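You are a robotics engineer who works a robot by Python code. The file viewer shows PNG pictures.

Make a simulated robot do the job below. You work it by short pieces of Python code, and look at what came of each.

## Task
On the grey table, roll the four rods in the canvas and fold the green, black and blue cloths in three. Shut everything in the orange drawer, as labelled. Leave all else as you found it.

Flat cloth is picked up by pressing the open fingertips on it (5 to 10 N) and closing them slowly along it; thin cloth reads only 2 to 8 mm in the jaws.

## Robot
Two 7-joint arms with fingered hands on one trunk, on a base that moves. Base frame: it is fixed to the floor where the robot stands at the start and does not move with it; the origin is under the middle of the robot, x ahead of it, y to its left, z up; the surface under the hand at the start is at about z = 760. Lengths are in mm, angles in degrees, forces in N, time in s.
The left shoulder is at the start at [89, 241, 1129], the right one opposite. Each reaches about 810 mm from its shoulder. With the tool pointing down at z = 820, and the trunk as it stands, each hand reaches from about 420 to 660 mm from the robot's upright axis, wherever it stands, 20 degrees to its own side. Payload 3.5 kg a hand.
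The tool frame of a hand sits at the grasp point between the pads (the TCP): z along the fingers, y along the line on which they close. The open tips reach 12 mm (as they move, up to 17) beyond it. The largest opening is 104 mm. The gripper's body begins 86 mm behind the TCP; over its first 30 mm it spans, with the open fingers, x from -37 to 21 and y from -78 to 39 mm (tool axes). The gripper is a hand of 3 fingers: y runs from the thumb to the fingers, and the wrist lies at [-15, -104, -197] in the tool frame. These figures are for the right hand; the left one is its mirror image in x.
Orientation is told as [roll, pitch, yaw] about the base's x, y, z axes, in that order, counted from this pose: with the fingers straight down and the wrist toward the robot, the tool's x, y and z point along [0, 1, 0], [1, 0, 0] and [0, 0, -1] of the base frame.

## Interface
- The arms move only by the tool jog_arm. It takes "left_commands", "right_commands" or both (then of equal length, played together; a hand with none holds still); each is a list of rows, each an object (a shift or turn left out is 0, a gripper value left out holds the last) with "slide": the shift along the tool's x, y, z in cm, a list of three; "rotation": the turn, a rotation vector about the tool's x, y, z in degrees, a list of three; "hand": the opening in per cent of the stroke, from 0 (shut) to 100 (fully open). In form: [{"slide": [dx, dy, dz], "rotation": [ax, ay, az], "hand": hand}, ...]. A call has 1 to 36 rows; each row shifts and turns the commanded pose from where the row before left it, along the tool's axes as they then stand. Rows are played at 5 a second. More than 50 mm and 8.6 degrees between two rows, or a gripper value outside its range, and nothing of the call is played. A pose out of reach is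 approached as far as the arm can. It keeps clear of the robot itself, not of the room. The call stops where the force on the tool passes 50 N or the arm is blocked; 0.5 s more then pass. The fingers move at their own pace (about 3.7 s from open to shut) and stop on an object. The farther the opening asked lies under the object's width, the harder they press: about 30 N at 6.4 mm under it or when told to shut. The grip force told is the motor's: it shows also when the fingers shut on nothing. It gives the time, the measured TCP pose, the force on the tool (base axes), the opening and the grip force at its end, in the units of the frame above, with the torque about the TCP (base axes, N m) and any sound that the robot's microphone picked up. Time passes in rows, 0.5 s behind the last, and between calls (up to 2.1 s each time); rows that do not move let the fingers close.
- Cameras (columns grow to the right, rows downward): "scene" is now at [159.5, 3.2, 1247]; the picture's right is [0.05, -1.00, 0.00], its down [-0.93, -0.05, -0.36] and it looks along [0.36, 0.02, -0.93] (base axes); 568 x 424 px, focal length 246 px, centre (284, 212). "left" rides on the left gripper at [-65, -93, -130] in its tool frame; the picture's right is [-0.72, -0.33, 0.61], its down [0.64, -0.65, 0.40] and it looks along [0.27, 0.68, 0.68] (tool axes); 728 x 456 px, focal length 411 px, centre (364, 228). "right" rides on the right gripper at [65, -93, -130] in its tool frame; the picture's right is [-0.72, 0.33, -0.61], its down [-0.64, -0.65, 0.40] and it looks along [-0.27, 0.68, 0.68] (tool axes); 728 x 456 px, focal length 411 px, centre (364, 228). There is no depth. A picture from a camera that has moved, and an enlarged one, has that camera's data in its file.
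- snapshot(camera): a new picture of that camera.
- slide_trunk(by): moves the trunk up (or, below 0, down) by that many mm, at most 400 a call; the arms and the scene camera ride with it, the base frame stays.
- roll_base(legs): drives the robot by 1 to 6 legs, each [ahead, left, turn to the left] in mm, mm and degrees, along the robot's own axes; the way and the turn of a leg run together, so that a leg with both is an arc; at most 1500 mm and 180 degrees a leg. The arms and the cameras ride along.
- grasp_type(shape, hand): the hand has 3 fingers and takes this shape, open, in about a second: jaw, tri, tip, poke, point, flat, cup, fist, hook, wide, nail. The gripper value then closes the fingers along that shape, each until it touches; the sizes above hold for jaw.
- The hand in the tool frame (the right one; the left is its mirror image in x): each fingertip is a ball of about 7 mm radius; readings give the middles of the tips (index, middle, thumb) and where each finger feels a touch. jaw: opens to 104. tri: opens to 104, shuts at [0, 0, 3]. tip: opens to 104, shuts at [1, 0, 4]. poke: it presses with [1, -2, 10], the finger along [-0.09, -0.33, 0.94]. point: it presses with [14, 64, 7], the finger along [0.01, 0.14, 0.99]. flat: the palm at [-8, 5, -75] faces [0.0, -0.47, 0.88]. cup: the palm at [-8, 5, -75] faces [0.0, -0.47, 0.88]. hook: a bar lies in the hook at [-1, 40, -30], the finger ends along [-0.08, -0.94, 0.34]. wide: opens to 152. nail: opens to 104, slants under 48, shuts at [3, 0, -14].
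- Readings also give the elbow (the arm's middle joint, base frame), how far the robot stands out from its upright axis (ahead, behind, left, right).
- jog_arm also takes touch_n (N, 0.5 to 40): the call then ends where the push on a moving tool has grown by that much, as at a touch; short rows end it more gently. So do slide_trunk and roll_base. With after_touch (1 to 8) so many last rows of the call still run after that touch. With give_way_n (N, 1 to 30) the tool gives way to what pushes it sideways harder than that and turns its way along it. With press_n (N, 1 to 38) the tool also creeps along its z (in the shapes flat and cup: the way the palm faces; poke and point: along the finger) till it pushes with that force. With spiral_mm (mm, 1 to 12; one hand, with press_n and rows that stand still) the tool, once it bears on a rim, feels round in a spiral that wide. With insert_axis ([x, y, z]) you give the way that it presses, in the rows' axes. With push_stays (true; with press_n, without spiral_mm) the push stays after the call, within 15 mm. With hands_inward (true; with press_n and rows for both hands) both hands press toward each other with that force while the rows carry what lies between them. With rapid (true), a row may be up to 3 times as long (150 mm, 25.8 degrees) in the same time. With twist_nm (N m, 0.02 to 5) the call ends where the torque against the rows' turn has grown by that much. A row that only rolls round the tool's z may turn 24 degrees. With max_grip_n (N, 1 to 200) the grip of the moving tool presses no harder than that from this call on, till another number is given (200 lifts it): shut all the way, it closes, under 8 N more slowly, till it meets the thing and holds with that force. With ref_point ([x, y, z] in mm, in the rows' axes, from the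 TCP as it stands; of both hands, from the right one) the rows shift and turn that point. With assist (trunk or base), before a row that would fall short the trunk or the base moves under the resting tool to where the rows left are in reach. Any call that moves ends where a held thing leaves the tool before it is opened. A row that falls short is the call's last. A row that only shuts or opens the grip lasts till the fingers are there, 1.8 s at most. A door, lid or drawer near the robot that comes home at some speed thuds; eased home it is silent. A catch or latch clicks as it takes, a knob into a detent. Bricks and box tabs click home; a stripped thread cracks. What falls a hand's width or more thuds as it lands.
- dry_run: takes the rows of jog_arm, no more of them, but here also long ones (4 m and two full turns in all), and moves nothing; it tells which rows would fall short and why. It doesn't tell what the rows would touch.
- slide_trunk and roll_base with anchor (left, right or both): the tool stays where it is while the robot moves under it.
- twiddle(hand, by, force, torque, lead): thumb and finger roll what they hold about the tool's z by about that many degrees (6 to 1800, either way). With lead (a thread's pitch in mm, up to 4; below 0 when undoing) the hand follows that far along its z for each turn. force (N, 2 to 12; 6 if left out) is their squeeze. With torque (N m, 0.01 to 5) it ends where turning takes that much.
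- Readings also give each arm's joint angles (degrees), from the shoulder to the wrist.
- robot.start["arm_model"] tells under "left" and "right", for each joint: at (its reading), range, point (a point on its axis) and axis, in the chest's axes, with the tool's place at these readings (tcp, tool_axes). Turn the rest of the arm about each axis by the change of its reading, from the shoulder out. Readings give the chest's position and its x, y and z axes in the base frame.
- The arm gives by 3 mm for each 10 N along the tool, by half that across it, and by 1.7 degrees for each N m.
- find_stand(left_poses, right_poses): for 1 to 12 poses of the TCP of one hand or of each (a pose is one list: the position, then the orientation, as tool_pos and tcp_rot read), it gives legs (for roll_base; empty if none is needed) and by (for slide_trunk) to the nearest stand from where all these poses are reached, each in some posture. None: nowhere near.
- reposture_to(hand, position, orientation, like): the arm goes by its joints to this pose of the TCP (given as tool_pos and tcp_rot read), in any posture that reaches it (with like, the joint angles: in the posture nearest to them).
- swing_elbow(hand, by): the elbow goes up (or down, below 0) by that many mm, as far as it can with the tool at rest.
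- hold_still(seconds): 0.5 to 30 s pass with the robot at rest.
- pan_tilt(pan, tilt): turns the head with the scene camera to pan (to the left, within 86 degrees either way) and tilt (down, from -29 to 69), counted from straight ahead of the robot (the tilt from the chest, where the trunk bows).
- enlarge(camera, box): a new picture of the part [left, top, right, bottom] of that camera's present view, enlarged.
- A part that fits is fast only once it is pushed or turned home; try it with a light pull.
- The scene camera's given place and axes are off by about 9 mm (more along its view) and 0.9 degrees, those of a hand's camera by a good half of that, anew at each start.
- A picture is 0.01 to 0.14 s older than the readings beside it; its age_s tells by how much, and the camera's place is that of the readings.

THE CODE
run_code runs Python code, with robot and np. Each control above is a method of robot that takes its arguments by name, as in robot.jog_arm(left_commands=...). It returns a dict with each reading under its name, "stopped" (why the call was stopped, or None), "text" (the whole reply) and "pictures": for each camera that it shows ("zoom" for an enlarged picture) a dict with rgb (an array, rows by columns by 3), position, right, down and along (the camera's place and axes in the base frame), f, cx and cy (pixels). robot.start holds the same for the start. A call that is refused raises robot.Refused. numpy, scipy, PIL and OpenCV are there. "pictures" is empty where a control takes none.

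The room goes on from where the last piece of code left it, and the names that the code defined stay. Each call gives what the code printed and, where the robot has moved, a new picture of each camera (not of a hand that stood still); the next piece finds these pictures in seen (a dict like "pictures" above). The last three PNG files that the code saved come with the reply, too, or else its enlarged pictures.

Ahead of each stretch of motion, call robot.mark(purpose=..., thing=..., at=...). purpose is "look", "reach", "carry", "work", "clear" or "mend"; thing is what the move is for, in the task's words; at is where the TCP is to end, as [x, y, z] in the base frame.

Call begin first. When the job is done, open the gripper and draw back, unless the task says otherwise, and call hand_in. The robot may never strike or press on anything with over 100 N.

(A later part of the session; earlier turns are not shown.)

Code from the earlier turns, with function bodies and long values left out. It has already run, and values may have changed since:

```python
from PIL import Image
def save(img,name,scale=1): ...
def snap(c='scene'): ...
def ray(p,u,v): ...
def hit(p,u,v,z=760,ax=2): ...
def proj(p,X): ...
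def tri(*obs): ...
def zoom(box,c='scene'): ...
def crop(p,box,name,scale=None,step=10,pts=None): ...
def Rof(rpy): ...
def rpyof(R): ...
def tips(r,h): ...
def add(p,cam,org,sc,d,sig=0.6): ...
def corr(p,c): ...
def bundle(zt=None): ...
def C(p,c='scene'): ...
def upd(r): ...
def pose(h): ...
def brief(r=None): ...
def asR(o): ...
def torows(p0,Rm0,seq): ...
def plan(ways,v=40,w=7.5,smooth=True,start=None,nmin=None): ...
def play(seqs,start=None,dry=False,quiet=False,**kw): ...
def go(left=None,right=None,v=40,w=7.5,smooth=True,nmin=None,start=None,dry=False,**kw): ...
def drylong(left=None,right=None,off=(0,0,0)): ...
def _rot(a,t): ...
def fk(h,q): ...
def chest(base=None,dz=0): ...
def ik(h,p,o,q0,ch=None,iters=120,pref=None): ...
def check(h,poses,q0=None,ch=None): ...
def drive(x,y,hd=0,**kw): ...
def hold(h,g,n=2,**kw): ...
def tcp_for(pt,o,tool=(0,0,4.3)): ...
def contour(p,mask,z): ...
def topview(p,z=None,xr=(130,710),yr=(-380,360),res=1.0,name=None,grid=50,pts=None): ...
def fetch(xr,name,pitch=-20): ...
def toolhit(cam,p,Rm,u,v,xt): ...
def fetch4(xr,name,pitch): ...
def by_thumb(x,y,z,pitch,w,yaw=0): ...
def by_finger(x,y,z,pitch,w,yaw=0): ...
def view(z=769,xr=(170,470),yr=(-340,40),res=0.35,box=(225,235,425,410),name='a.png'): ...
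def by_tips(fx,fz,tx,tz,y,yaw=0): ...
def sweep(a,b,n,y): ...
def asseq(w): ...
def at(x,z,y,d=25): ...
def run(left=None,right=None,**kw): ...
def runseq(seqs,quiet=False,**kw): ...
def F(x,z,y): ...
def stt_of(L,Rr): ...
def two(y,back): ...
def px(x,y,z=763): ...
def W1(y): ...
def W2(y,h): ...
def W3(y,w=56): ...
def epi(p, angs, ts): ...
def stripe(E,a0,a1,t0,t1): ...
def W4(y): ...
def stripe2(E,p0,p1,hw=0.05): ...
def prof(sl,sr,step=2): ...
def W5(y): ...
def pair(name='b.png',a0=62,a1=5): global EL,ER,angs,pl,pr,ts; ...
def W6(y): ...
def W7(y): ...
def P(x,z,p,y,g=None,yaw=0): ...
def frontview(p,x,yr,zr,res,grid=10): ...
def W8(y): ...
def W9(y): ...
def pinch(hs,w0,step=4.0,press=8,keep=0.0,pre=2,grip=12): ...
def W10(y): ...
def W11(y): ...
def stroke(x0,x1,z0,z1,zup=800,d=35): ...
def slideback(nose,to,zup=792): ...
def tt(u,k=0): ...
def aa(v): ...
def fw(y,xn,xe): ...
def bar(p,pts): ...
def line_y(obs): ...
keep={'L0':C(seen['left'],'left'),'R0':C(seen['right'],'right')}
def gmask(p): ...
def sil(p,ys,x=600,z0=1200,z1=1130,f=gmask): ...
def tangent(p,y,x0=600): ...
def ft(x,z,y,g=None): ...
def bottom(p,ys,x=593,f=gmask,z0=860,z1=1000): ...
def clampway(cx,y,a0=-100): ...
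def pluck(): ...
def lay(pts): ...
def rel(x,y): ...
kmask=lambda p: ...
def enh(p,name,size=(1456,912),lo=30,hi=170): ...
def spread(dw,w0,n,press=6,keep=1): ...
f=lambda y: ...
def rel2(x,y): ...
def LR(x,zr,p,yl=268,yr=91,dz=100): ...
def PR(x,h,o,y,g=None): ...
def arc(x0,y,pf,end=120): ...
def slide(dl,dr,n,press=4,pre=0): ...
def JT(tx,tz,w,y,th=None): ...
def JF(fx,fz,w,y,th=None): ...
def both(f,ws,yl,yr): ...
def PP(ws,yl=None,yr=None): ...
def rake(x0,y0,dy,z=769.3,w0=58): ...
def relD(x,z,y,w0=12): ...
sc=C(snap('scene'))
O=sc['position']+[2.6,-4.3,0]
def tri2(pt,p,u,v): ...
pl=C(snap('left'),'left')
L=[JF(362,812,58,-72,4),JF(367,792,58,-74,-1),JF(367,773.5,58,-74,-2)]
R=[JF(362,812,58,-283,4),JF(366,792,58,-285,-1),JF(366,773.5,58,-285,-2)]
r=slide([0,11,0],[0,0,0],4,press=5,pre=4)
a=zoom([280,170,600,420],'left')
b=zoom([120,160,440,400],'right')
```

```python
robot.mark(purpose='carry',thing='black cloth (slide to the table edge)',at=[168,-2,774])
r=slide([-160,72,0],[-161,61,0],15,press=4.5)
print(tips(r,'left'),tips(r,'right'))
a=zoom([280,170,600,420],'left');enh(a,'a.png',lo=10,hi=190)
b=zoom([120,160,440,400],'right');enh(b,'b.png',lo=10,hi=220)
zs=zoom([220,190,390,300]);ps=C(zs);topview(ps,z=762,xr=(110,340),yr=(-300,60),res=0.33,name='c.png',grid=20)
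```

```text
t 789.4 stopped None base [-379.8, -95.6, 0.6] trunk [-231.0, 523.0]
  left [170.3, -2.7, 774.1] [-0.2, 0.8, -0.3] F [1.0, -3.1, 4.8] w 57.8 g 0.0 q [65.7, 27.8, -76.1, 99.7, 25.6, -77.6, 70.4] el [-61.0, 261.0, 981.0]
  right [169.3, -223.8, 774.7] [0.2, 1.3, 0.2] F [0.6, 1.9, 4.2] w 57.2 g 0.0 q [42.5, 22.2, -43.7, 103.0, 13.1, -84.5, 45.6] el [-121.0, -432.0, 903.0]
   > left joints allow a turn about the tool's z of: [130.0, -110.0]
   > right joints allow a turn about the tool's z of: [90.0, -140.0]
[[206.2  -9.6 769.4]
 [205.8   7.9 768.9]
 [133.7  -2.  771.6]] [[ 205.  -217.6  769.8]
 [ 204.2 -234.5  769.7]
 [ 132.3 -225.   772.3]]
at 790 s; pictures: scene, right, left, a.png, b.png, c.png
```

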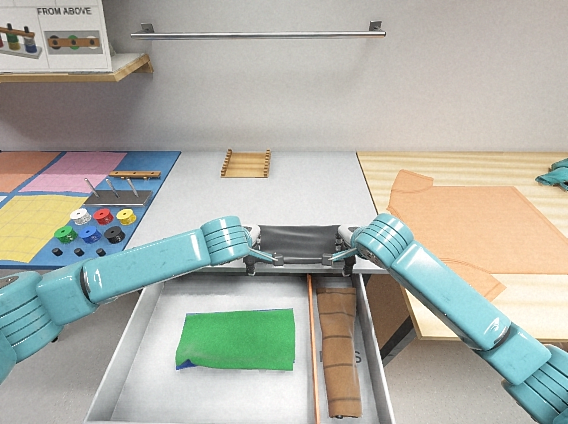

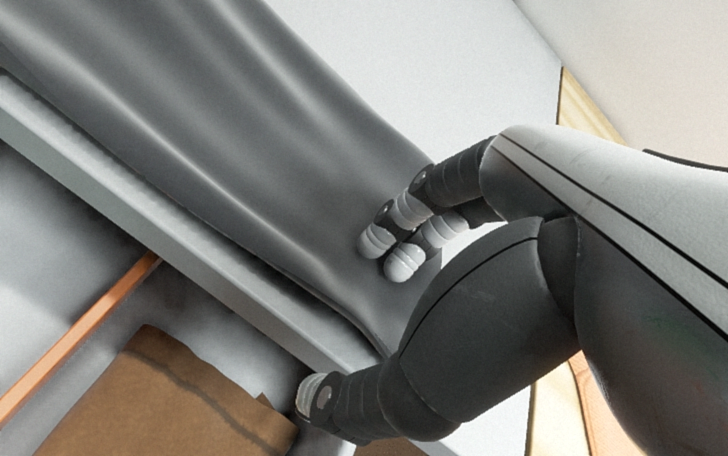

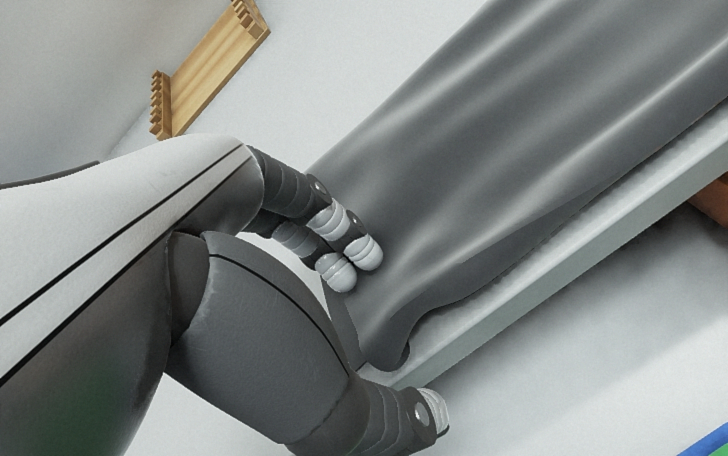

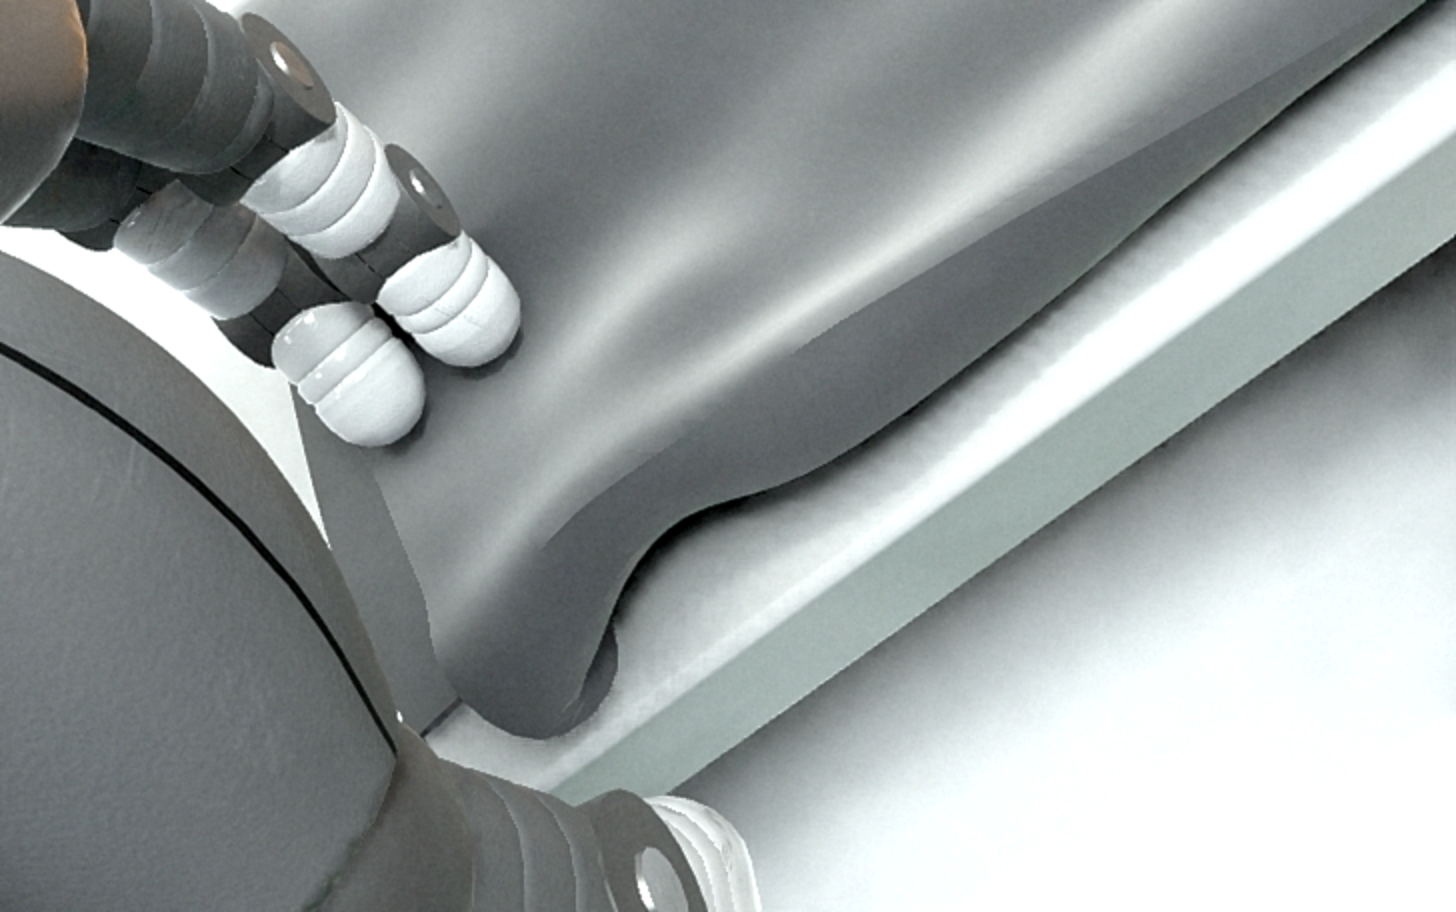

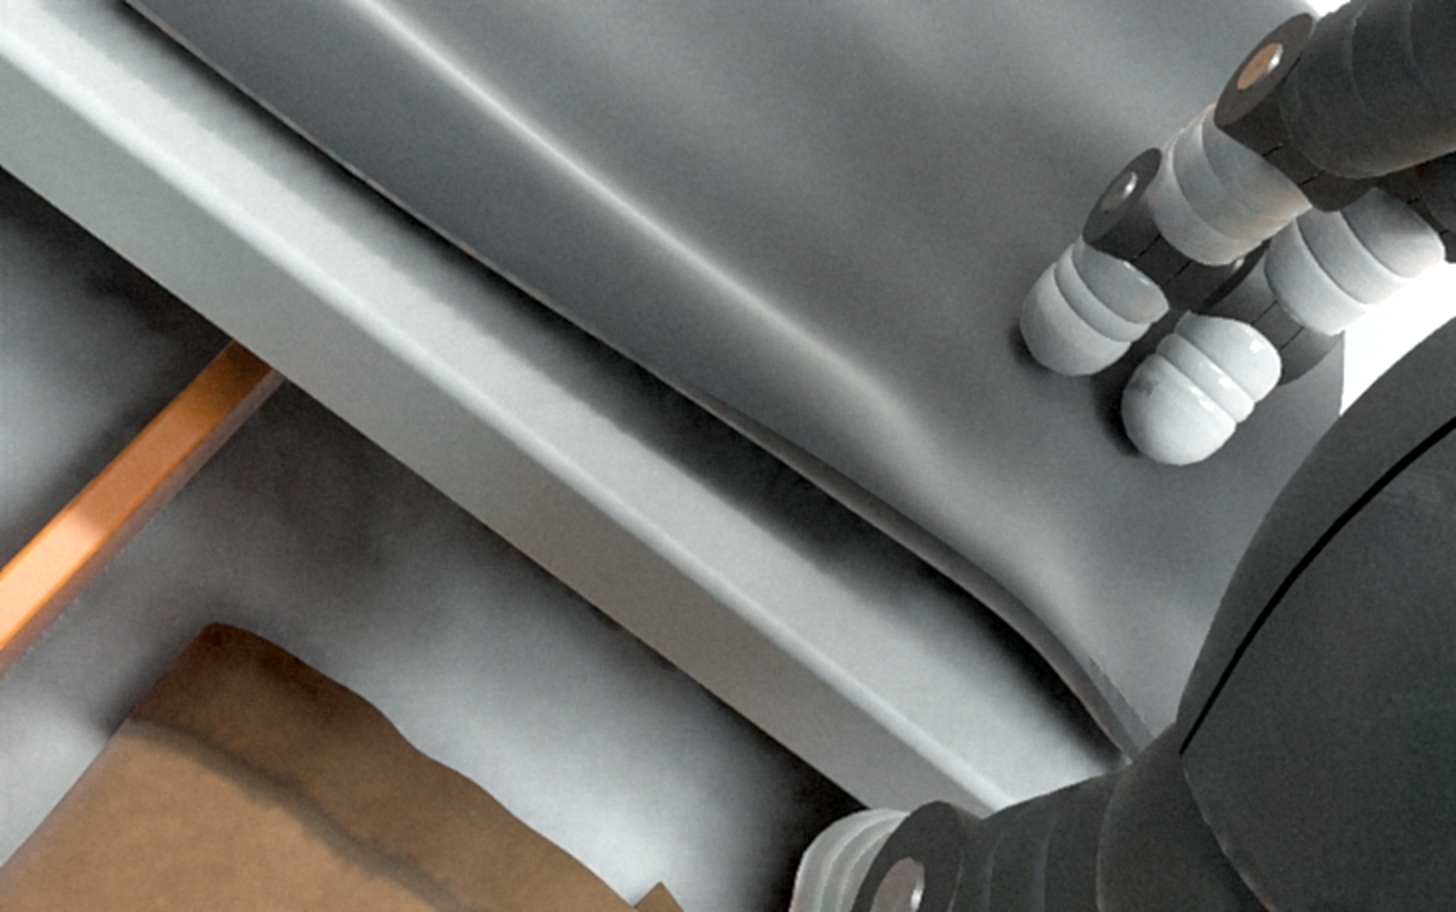

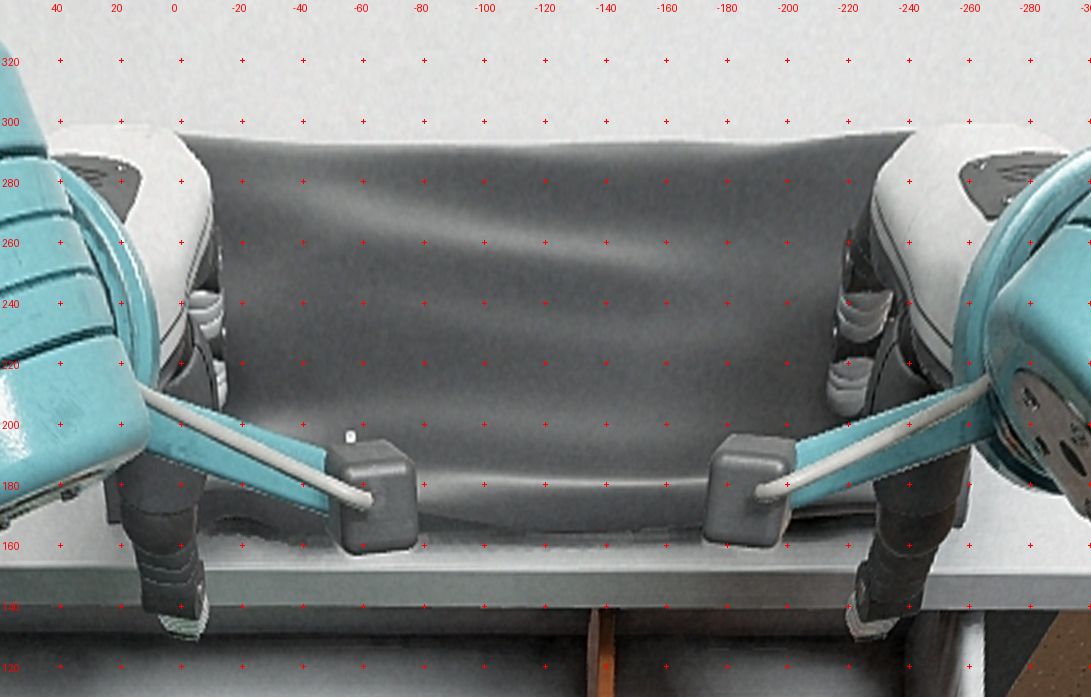

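```python
robot.mark(purpose='work',thing='black cloth (grip the near fold)',at=[144,-6,768])
L=[JF(205.5,769.2,58,-3.5,6)]+rake(205,-3.5,-3,z=769.0);R=[JF(204.5,769.2,58,-223.5,6)]+rake(204,-223.5,1,z=768.7)
d=go(left=L+[L[-1]],right=R+[R[-1]],v=30,w=8,nmin=[1]*15+[3],smooth=False,dry=True)
if 'every row is in reach' in d['text']:
    r=go(left=L[:8],right=R[:8],v=30,w=8,nmin=[1]*8,smooth=False)
    print(tips(r,'left'),tips(r,'right'))
    a=zoom([280,170,600,420],'left');enh(a,'a.png',lo=10,hi=190)
    b=zoom([120,160,440,400],'right');enh(b,'b.png',lo=10,hi=220)
    zs=zoom([220,190,390,300]);ps=C(zs);topview(ps,z=762,xr=(110,340),yr=(-300,60),res=0.33,name='c.png',grid=20)
```

```text
18 rows: every row is in reach
left fingertips at the last pose, as now bent (base frame): [[168.0, -11.0, 793.0], [167.0, 6.0, 793.0], [124.0, -5.0, 734.0]]
right fingertips at the last pose, as now bent (base frame): [[168.0, -217.0, 793.0], [167.0, -234.0, 794.0], [124.0, -223.0, 734.0]]
t 791.8 stopped None base [-379.8, -95.6, 0.6] trunk [-231.0, 523.0]
  left [151.1, -4.9, 749.5] [0.3, -54.2, 0.1] F [0.5, 1.1, 0.8] w 38.8 g 6.3 q [45.0, 26.6, -92.5, 93.9, -59.7, -80.0, 110.5] el [-136.0, 254.0, 898.0]
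  right [152.0, -223.4, 749.5] [0.3, -54.7, -0.6] F [0.1, 0.0, 0.6] w 39.7 g 7.6 q [15.0, 23.8, -50.8, 96.6, -81.4, -51.2, 103.5] el [-250.0, -438.0, 850.0]
   > left joints allow a turn about the tool's z of: [310.0, -130.0]
   > right joints allow a turn about the tool's z of: [70.0, -310.0]
[[170.1 -11.2 769.4]
 [170.4   6.1 769.4]
 [138.7  -5.1 727.7]] [[ 169.5 -217.6  768.6]
 [ 171.1 -235.5  768.7]
 [ 139.4 -223.2  727.4]]
at 792 s; pictures: scene, right, left, a.png, b.png, c.png
```

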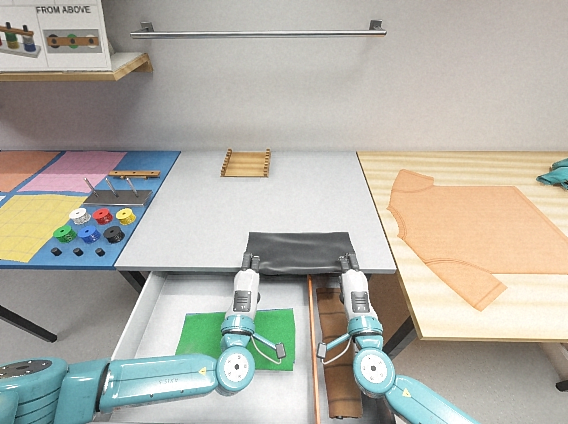

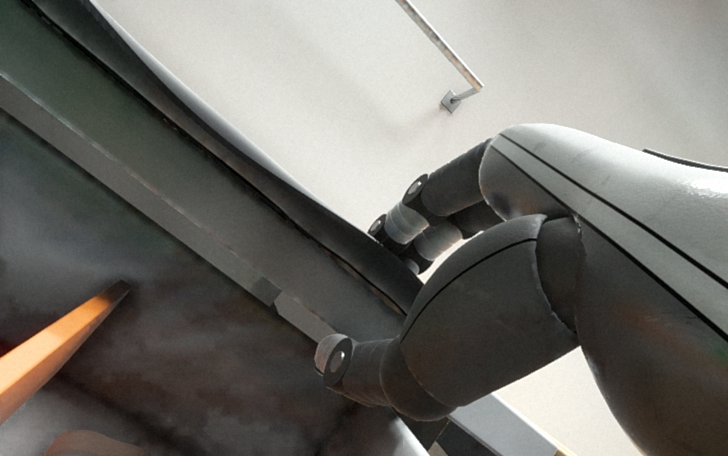

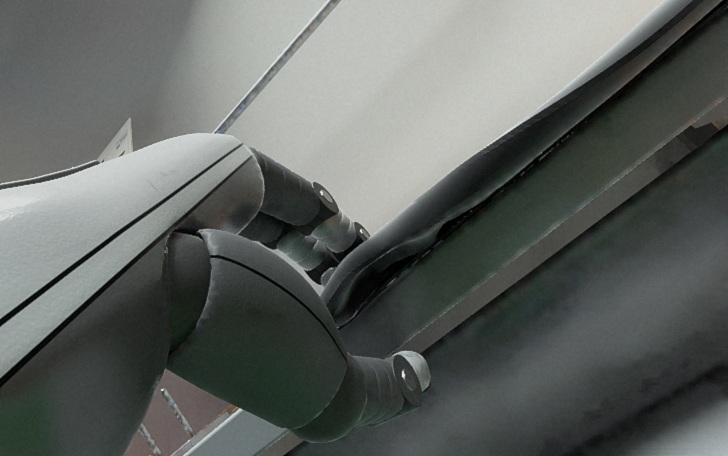

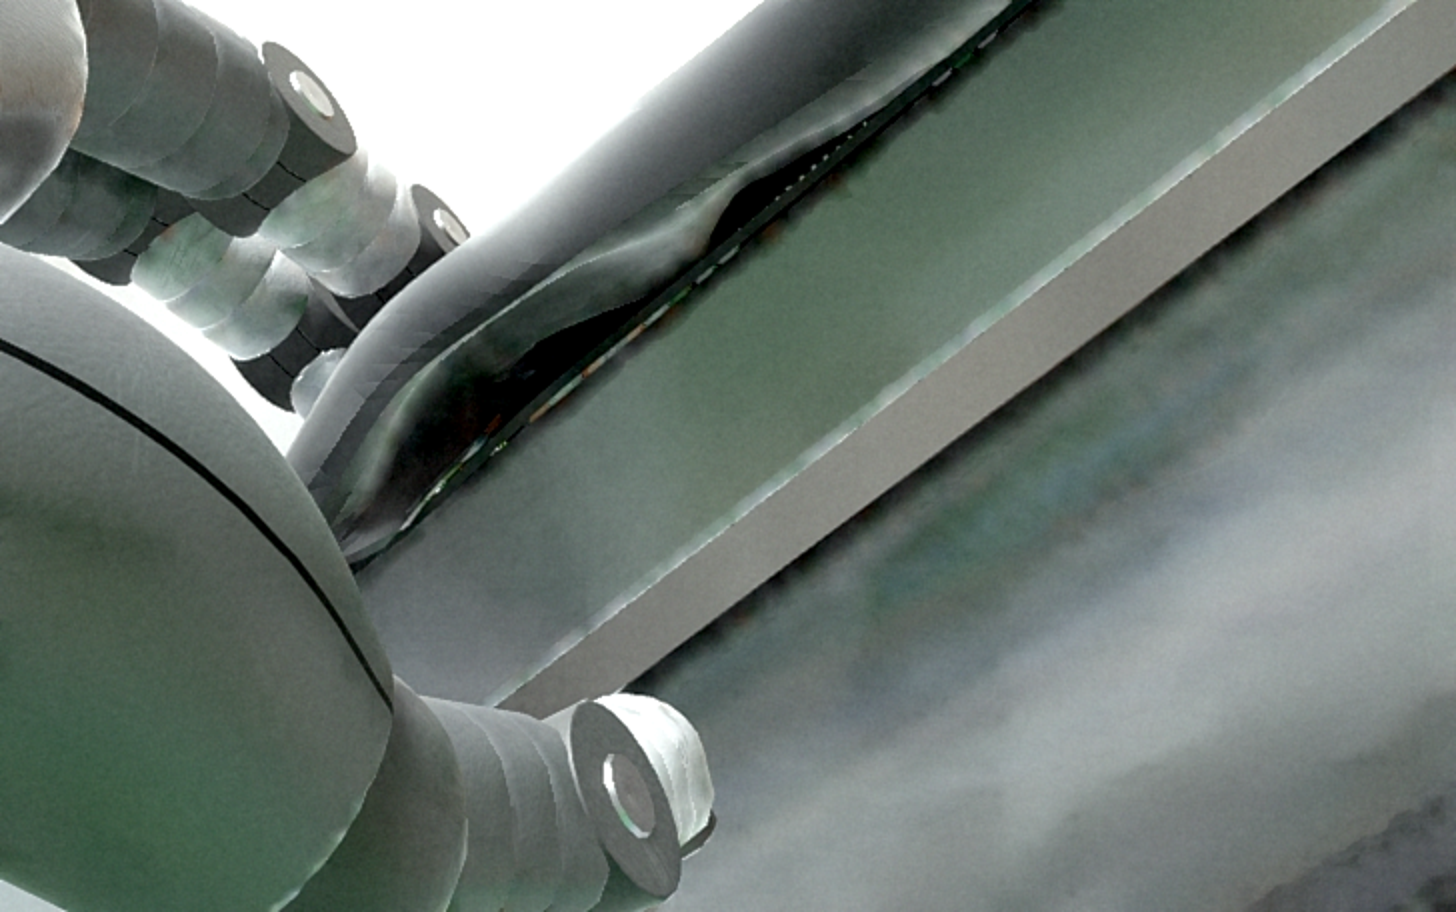

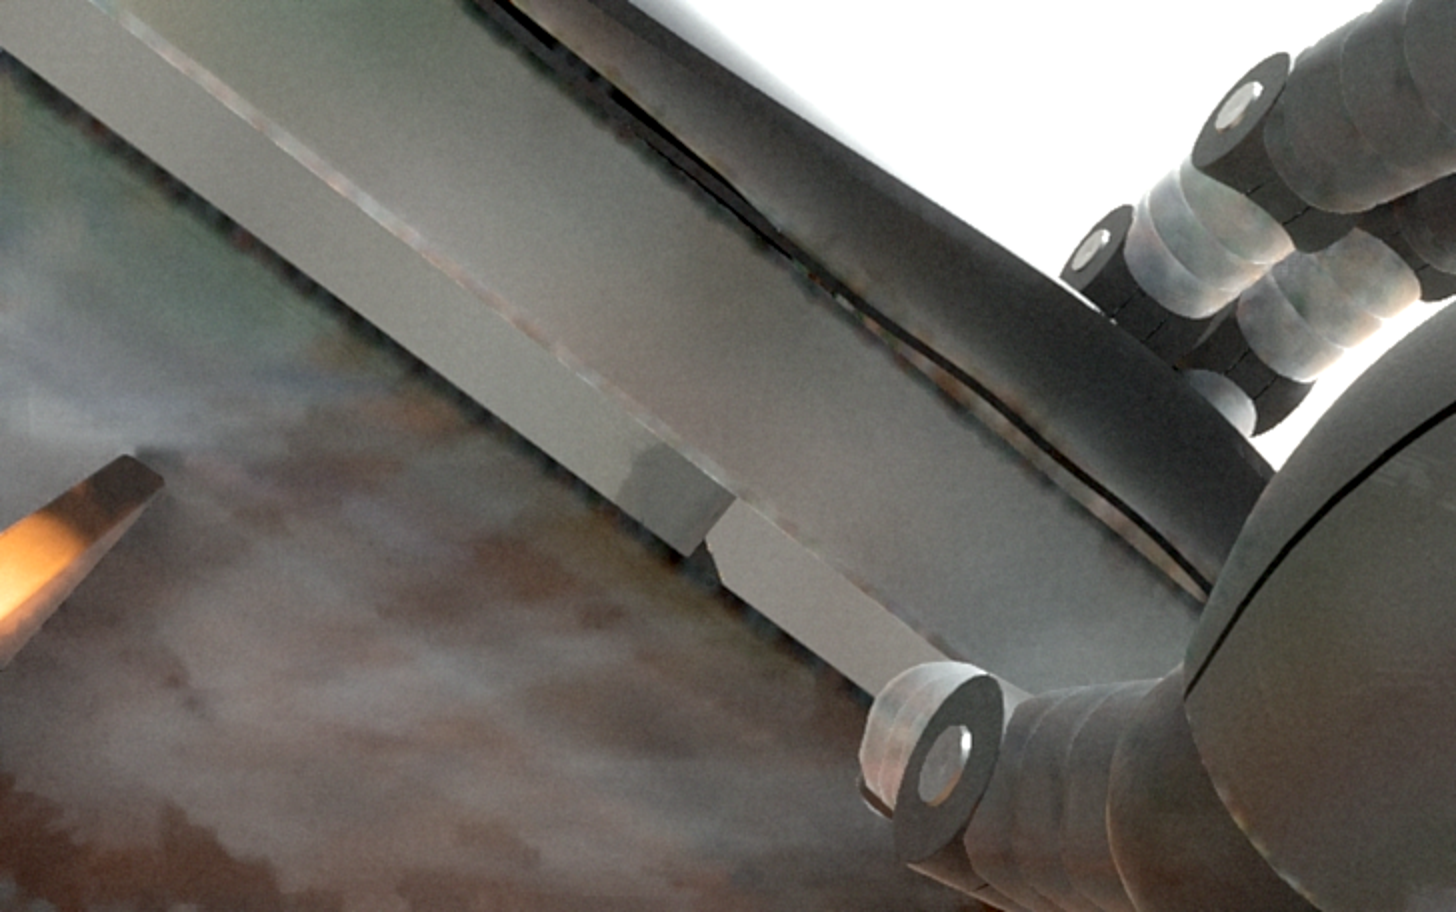

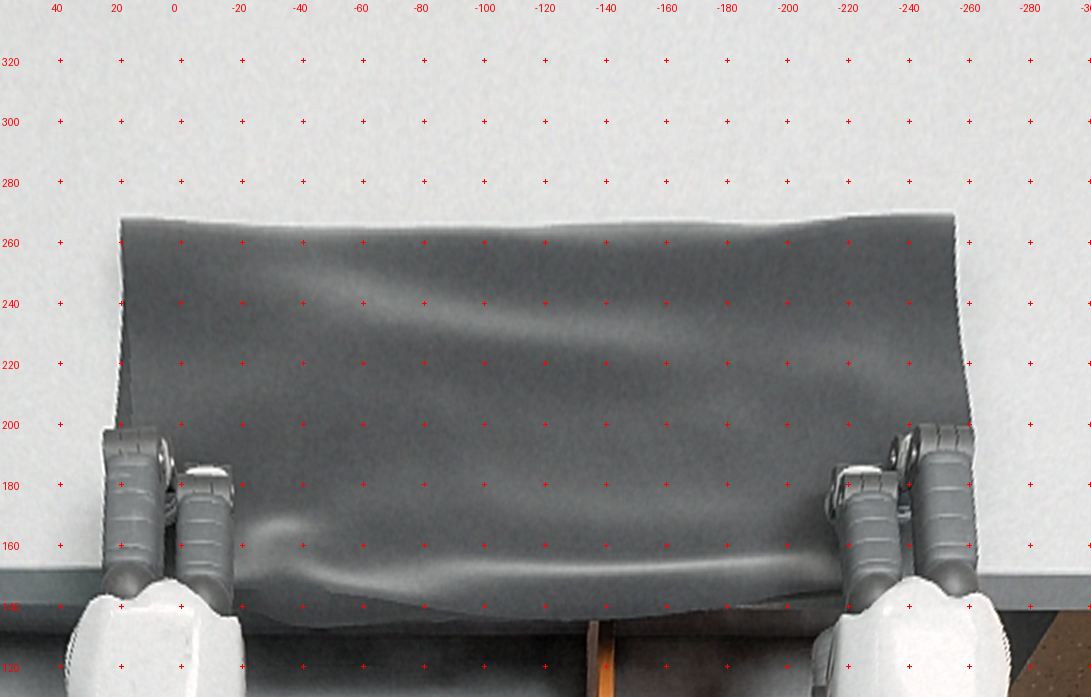

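```python
Lr=[(p+[0,0,-0.3],o,w) for p,o,w in L[8:]];Rr=[(p+[0,0,-0.1],o,w) for p,o,w in R[8:]]
r=go(left=Lr+[L[-1]],right=Rr+[R[-1]],v=30,w=8,nmin=[1]*7+[3],smooth=False,max_grip_n=12)
print(tips(r,'left'),tips(r,'right'))
a=zoom([280,200,560,440],'left');enh(a,'a.png',lo=0,hi=170)
b=zoom([170,200,450,440],'right');enh(b,'b.png',lo=0,hi=170)
zs=zoom([220,200,390,310]);ps=C(zs);topview(ps,z=762,xr=(100,320),yr=(-300,50),res=0.33,name='c.png',grid=20)
```

```text
t 794.6 stopped None base [-379.8, -95.6, 0.6] trunk [-231.0, 523.0]
  left [143.9, -6.8, 769.1] [-0.3, -55.2, 0.0] F [-0.9, 1.1, 1.7] w 0.0 g 12.1 q [45.9, 28.0, -93.3, 98.5, -59.7, -81.8, 108.5] el [-135.0, 261.0, 903.0]
  right [143.9, -222.2, 769.4] [-0.4, -55.0, 0.5] F [-0.5, -0.3, 3.9] w 0.0 g 11.9 q [13.6, 25.2, -50.1, 102.0, -79.1, -51.2, 98.8] el [-257.0, -445.0, 852.0]
   > left joints allow a turn about the tool's z of: [320.0, -130.0]
   > right joints allow a turn about the tool's z of: [70.0, -310.0]
[[150.4 -13.5 770.4]
 [150.6   3.7 769.5]
 [141.7  -7.3 758.6]] [[ 150.9 -216.   770.8]
 [ 150.2 -233.9  769.2]
 [ 141.9 -222.6  759. ]]
at 795 s; pictures: scene, right, left, a.png, b.png, c.png
```

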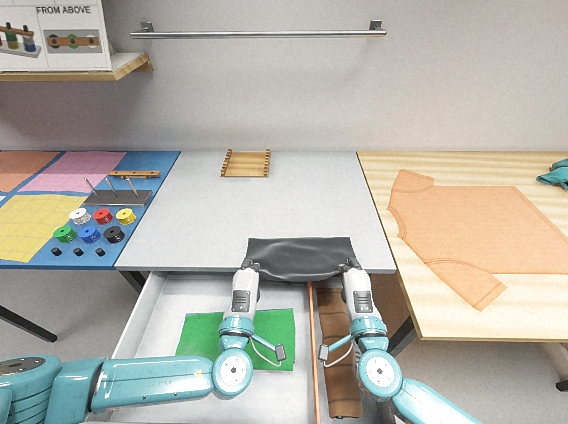

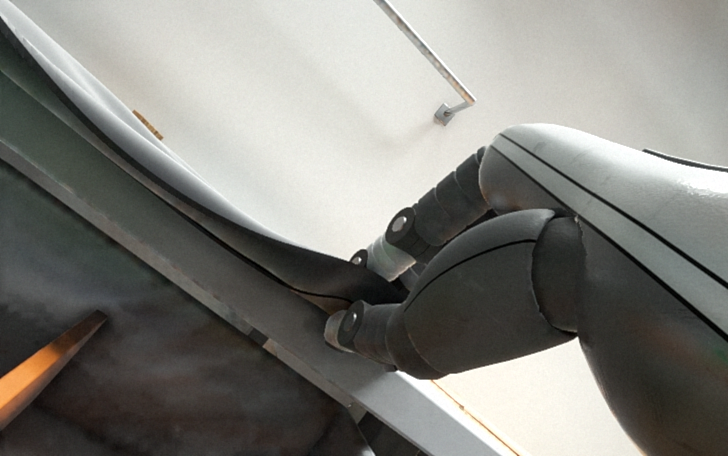

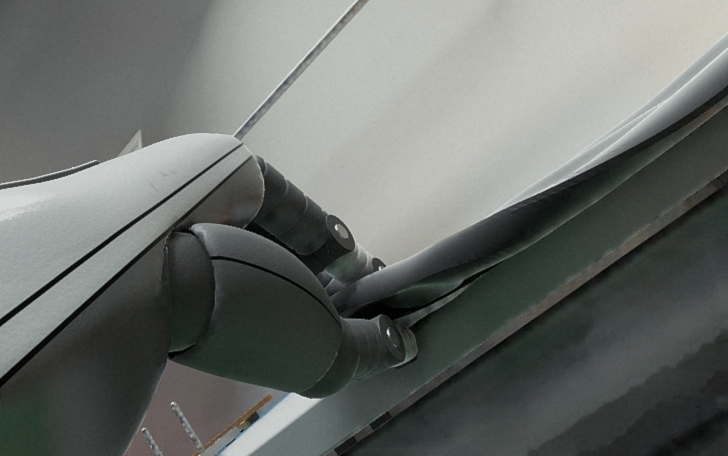

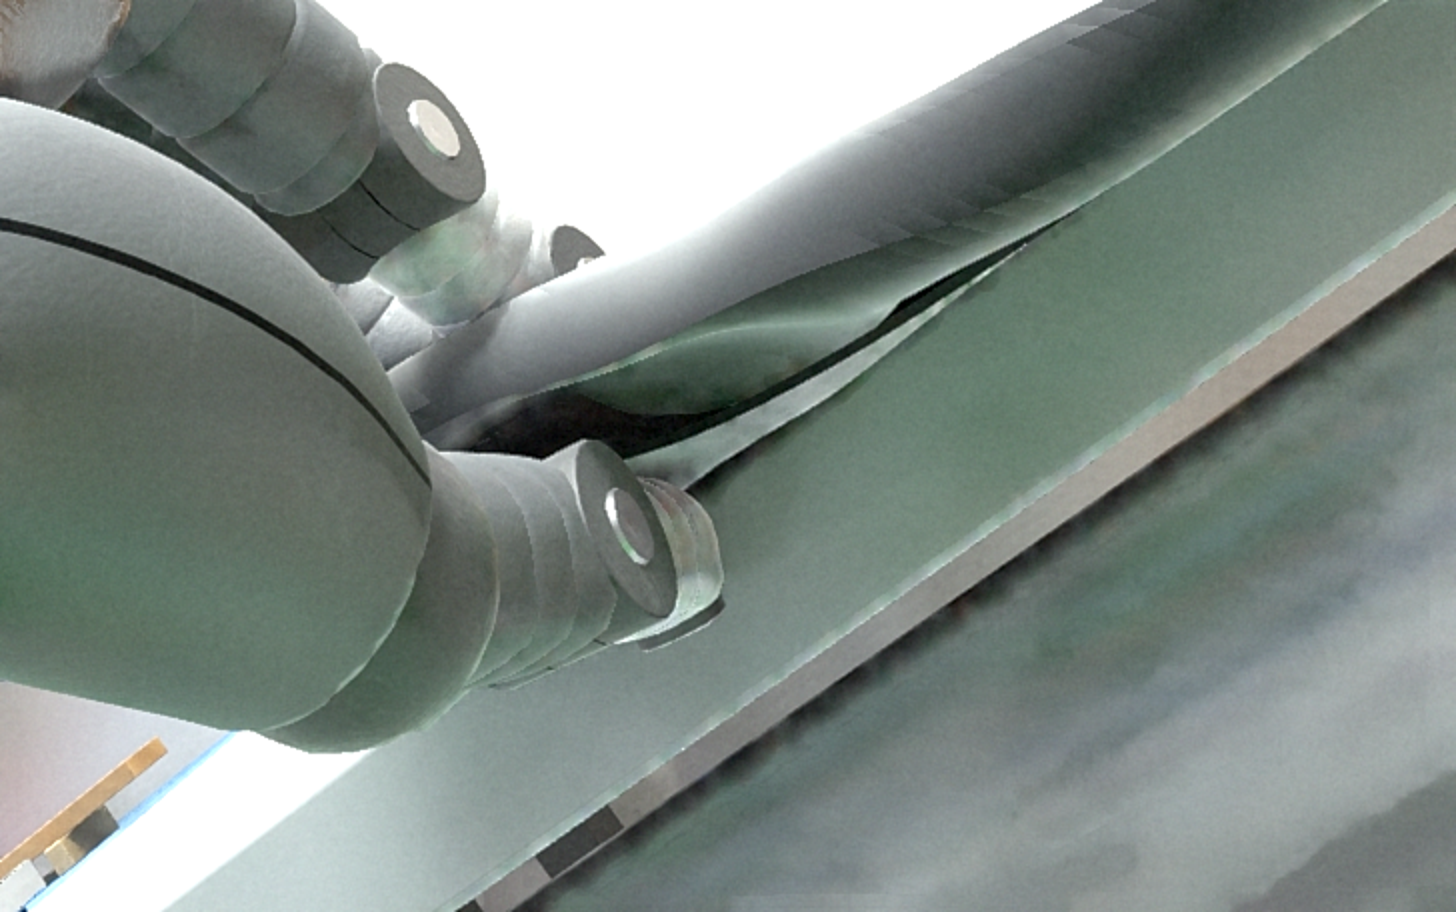

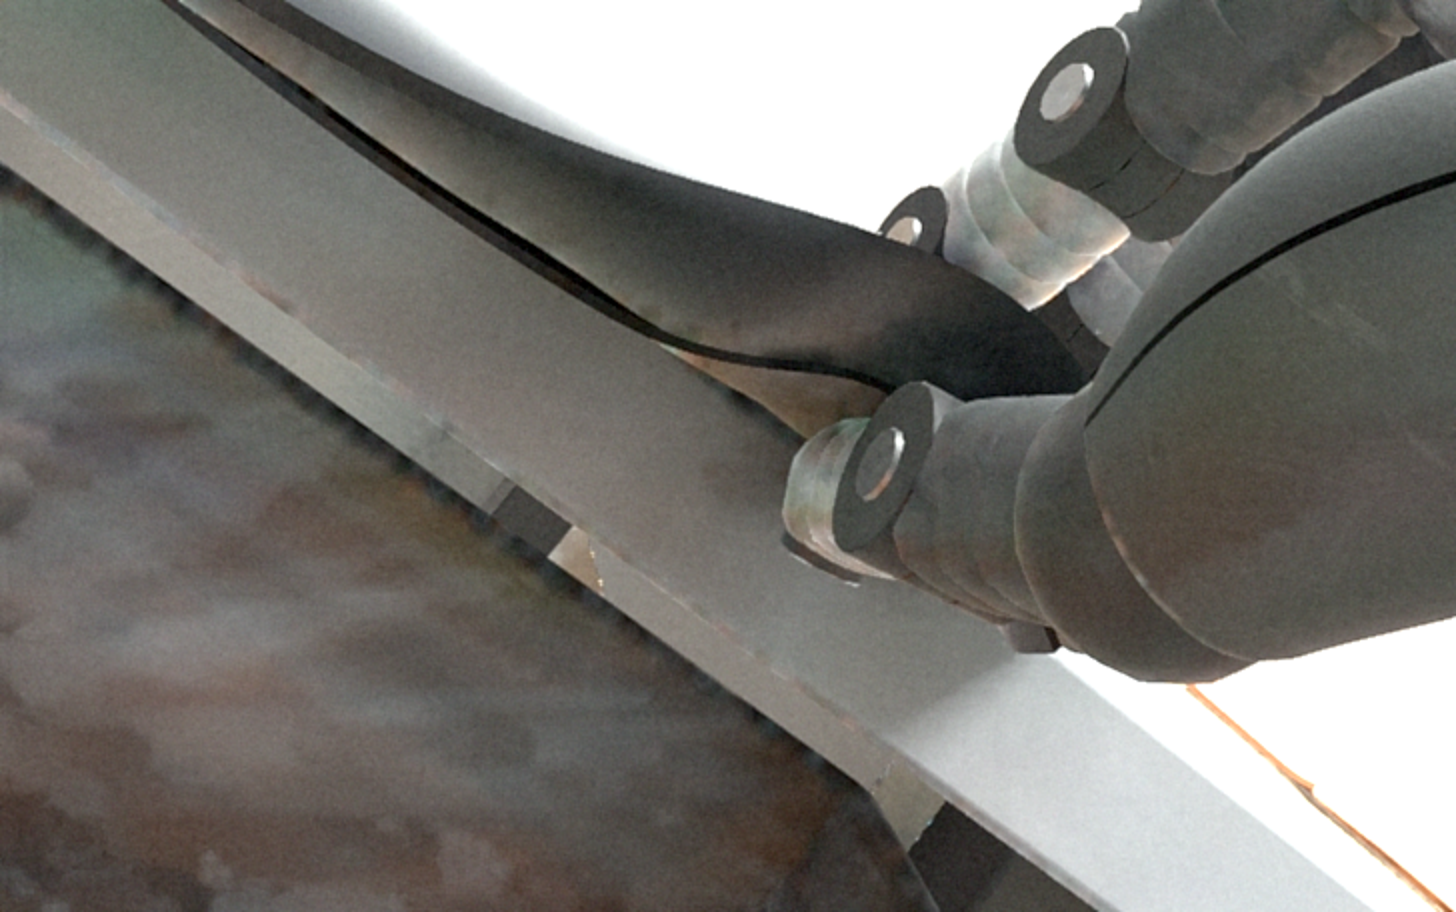

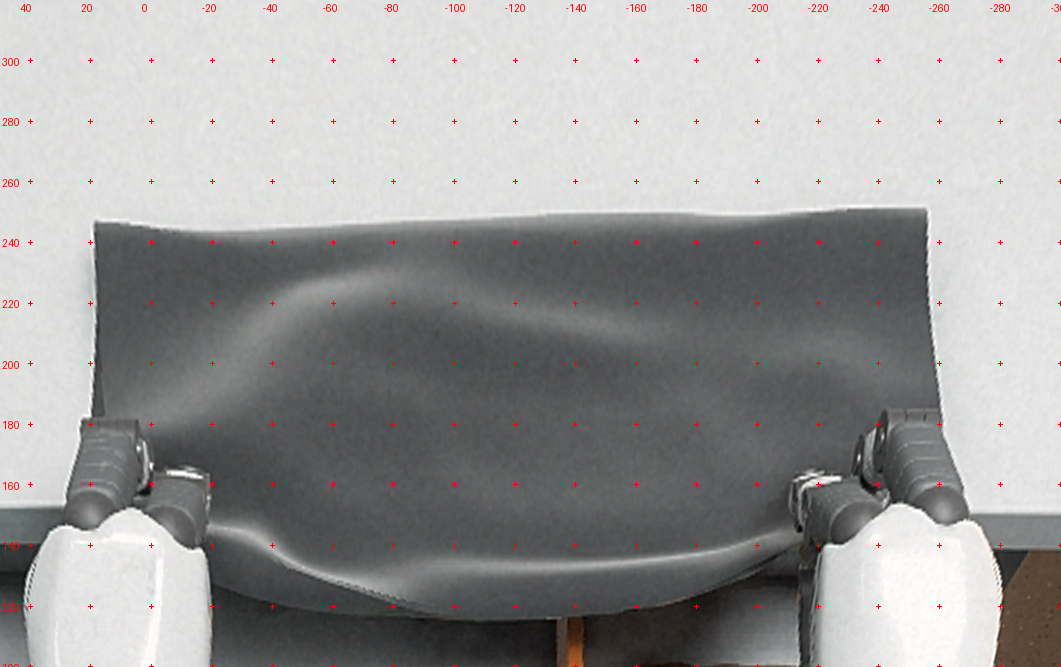

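```python
robot.mark(purpose='carry',thing='black cloth',at=[-2,142,686])
ws=[(141,773,-54,0),(128,795,-46,0),(112,825,-34,0)]
L=[P(x,z,p,-6.8+d) for x,z,p,d in ws];R=[P(x,z,p,-222.2+d) for x,z,p,d in ws]
r=go(left=L,right=R,v=[5,10,12])
enh(seen['left'] if False else snap('left'),'a.png',lo=0,hi=190);enh(snap('right'),'b.png',lo=0,hi=200)
```

```text
t 797.2 stopped None base [-379.9, -95.6, 0.6] trunk [-231.0, 523.0]
  left [110.6, -6.9, 826.3] [0.1, -34.1, 0.0] F [-0.4, 0.2, -1.6] w 0.0 g 11.8 q [51.0, 33.1, -84.2, 125.1, -27.8, -89.1, 84.7] el [-119.0, 286.0, 929.0]
  right [110.7, -222.9, 826.1] [0.0, -33.7, 0.1] F [-0.3, 0.2, -0.4] w 0.0 g 11.7 q [16.4, 27.7, -45.6, 128.9, -33.6, -68.5, 57.6] el [-242.0, -459.0, 859.0]
   > left joints allow a turn about the tool's z of: [110.0, -80.0]
   > right joints allow a turn about the tool's z of: [60.0, -320.0]
at 797 s; pictures: scene, right, left, a.png, b.png
```

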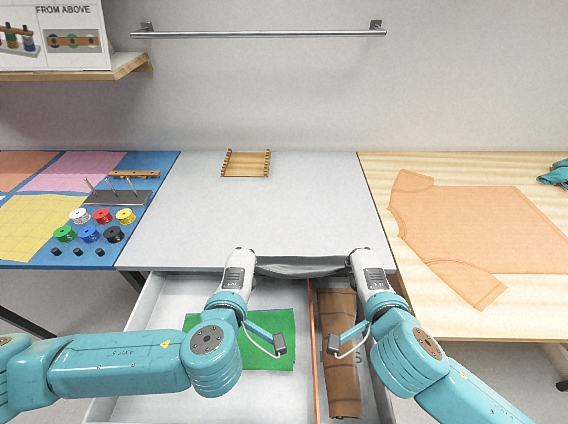

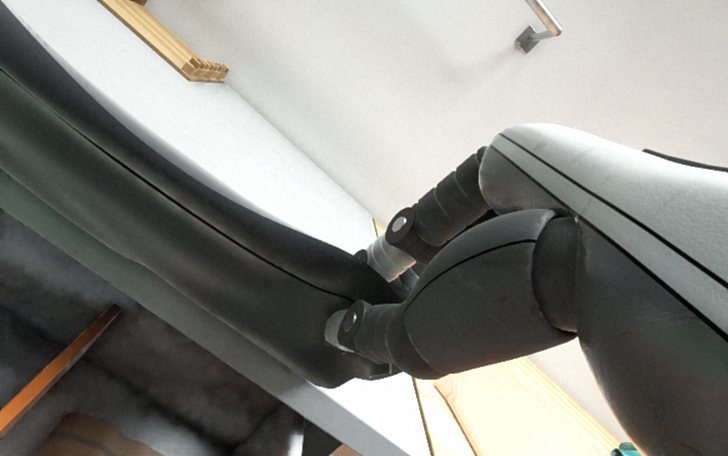

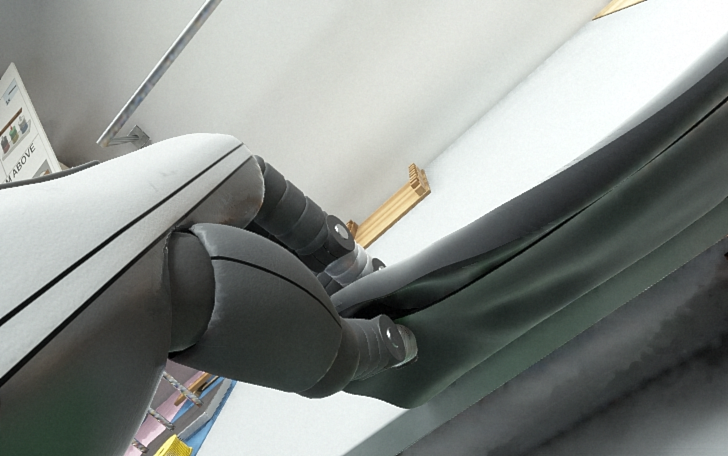

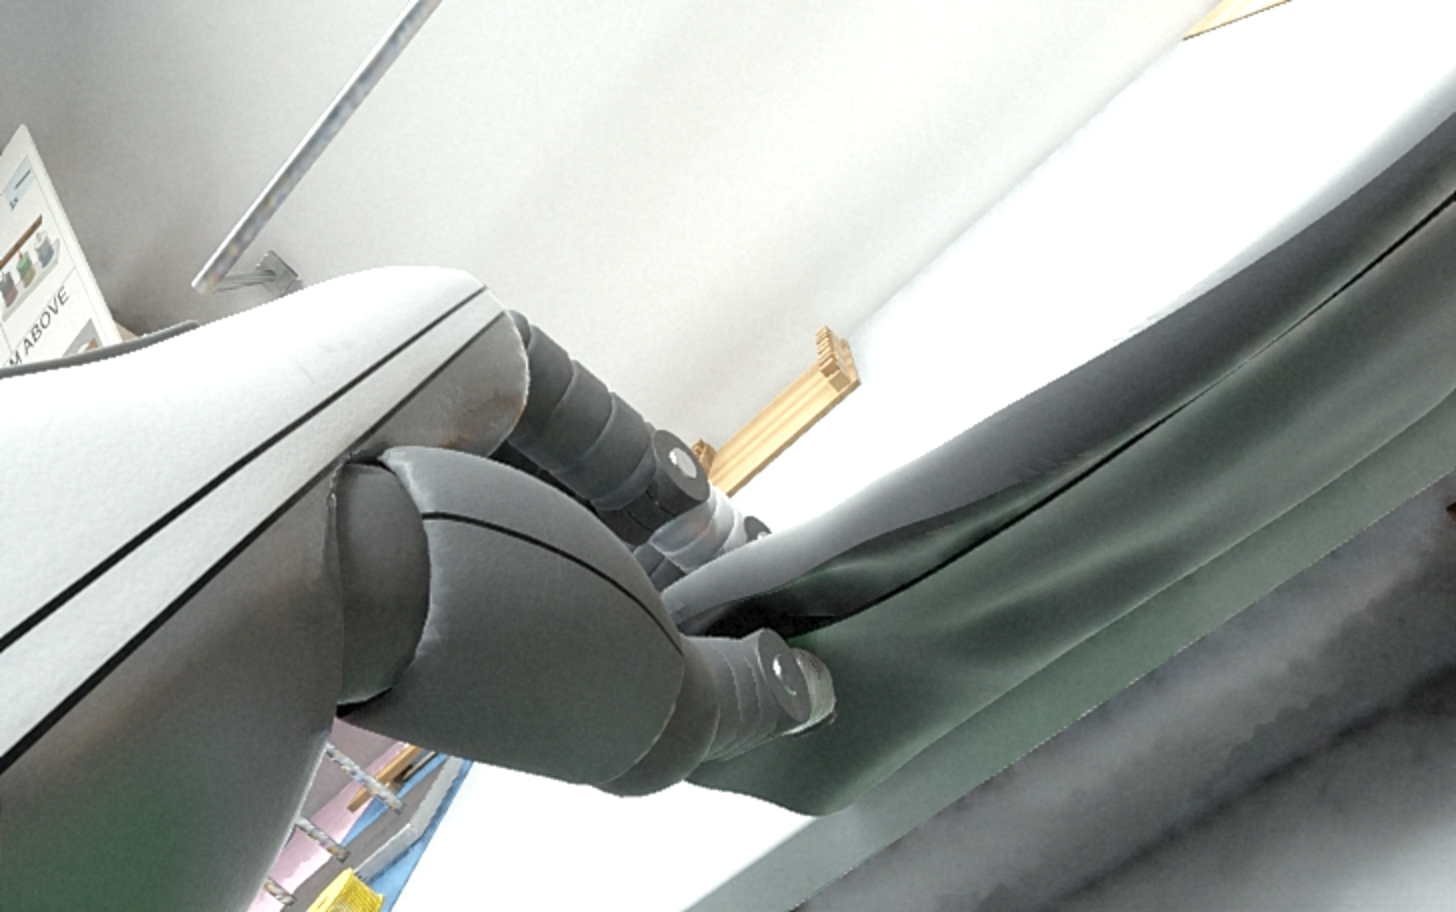

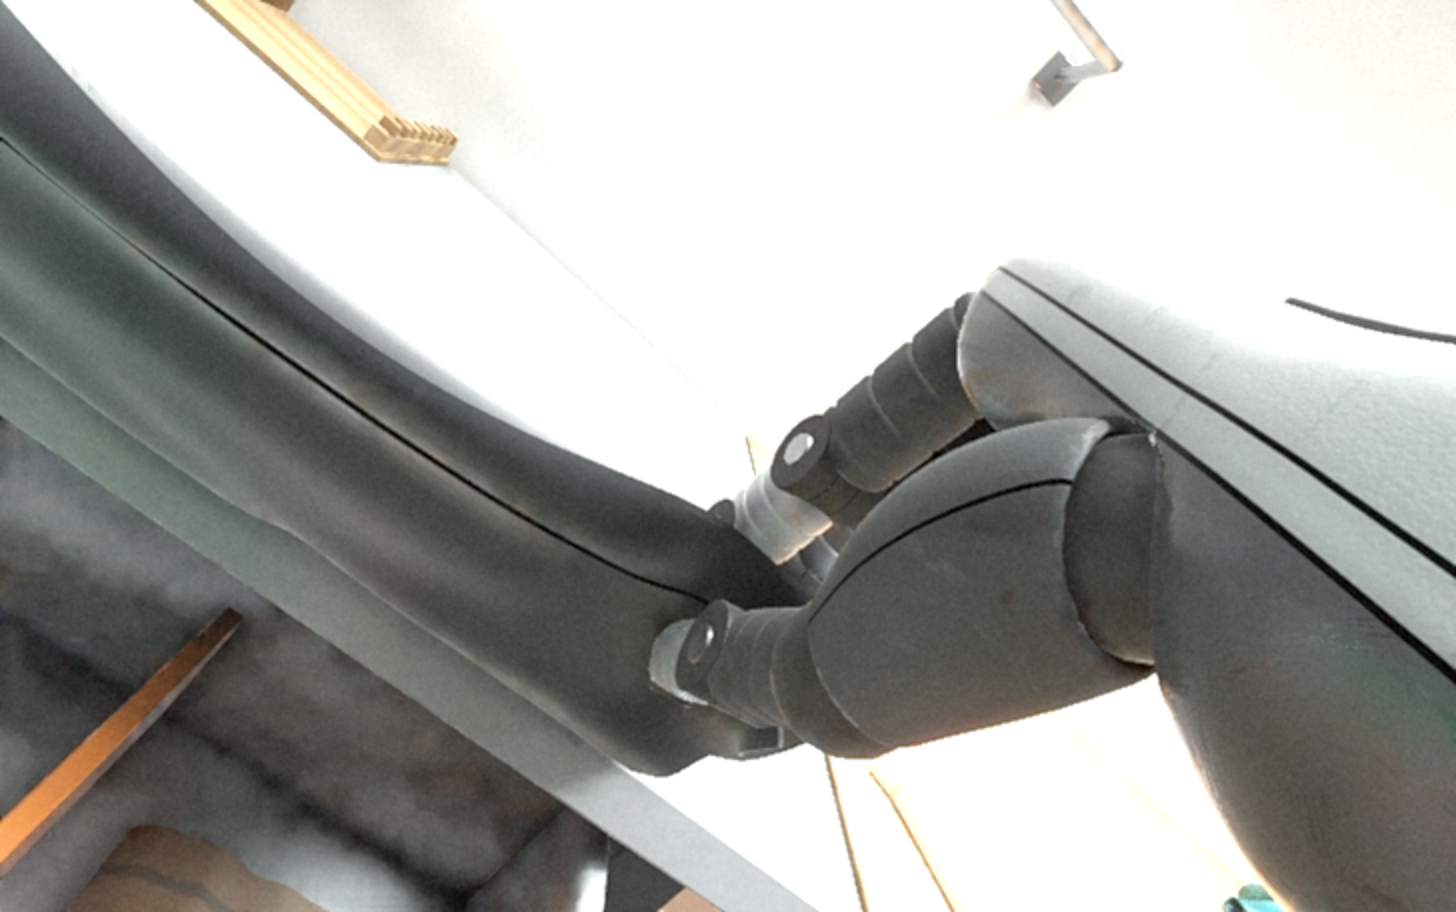

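```python
ws=[(92,850,-26,2),(78,852,-24,22),(80,834,-24,95),(86,808,-24,138),(89,792,-24,149)]
L=[P(x,z,p,-6.8+d) for x,z,p,d in ws];R=[P(x,z,p,-222.5+d) for x,z,p,d in ws]
vv=[11,11,16,13,8]
yL,yR=142.2,-73.5
L2,R2=PP([(87,774,-24),(67,759,-22),(39,728,-19),(13,701,-16),(-1,687,-15)])
d=go(left=L+L2,right=R+R2,v=vv+[15]*5,dry=True)
if 'every row is in reach' in d['text']:
    r=go(left=L,right=R,v=vv)
    zs=zoom([150,240,320,390]);Image.fromarray(zs['rgb']).resize((1136,848),Image.BICUBIC).save('a.png')
```

```text
26 rows: every row is in reach
left fingertips at the last pose, as now bent (base frame): [[5.0, 137.0, 687.0], [2.0, 153.0, 686.0], [-10.0, 143.0, 684.0]]
right fingertips at the last pose, as now bent (base frame): [[3.0, -65.0, 686.0], [3.0, -83.0, 687.0], [-10.0, -72.0, 683.0]]
t 801.2 stopped None base [-379.9, -95.6, 0.6] trunk [-231.0, 523.0]
  left [88.2, 142.6, 794.9] [-0.2, -23.9, 0.1] F [-0.1, -0.1, 0.0] w 0.0 g 11.8 q [45.6, 64.1, -77.3, 132.6, -15.9, -66.9, 90.6] el [-200.0, 404.0, 1007.0]
  right [87.7, -72.4, 794.5] [0.0, -24.1, 0.0] F [-0.9, -0.9, 0.1] w 0.0 g 12.5 q [24.1, 2.4, -59.6, 110.6, -39.4, -82.2, 56.2] el [-206.0, -325.0, 841.0]
   > left joints allow a turn about the tool's z of: [60.0, -100.0]
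   > right joints allow a turn about the tool's z of: [20.0, -290.0]
at 801 s; pictures: scene, right, left, a.png
```

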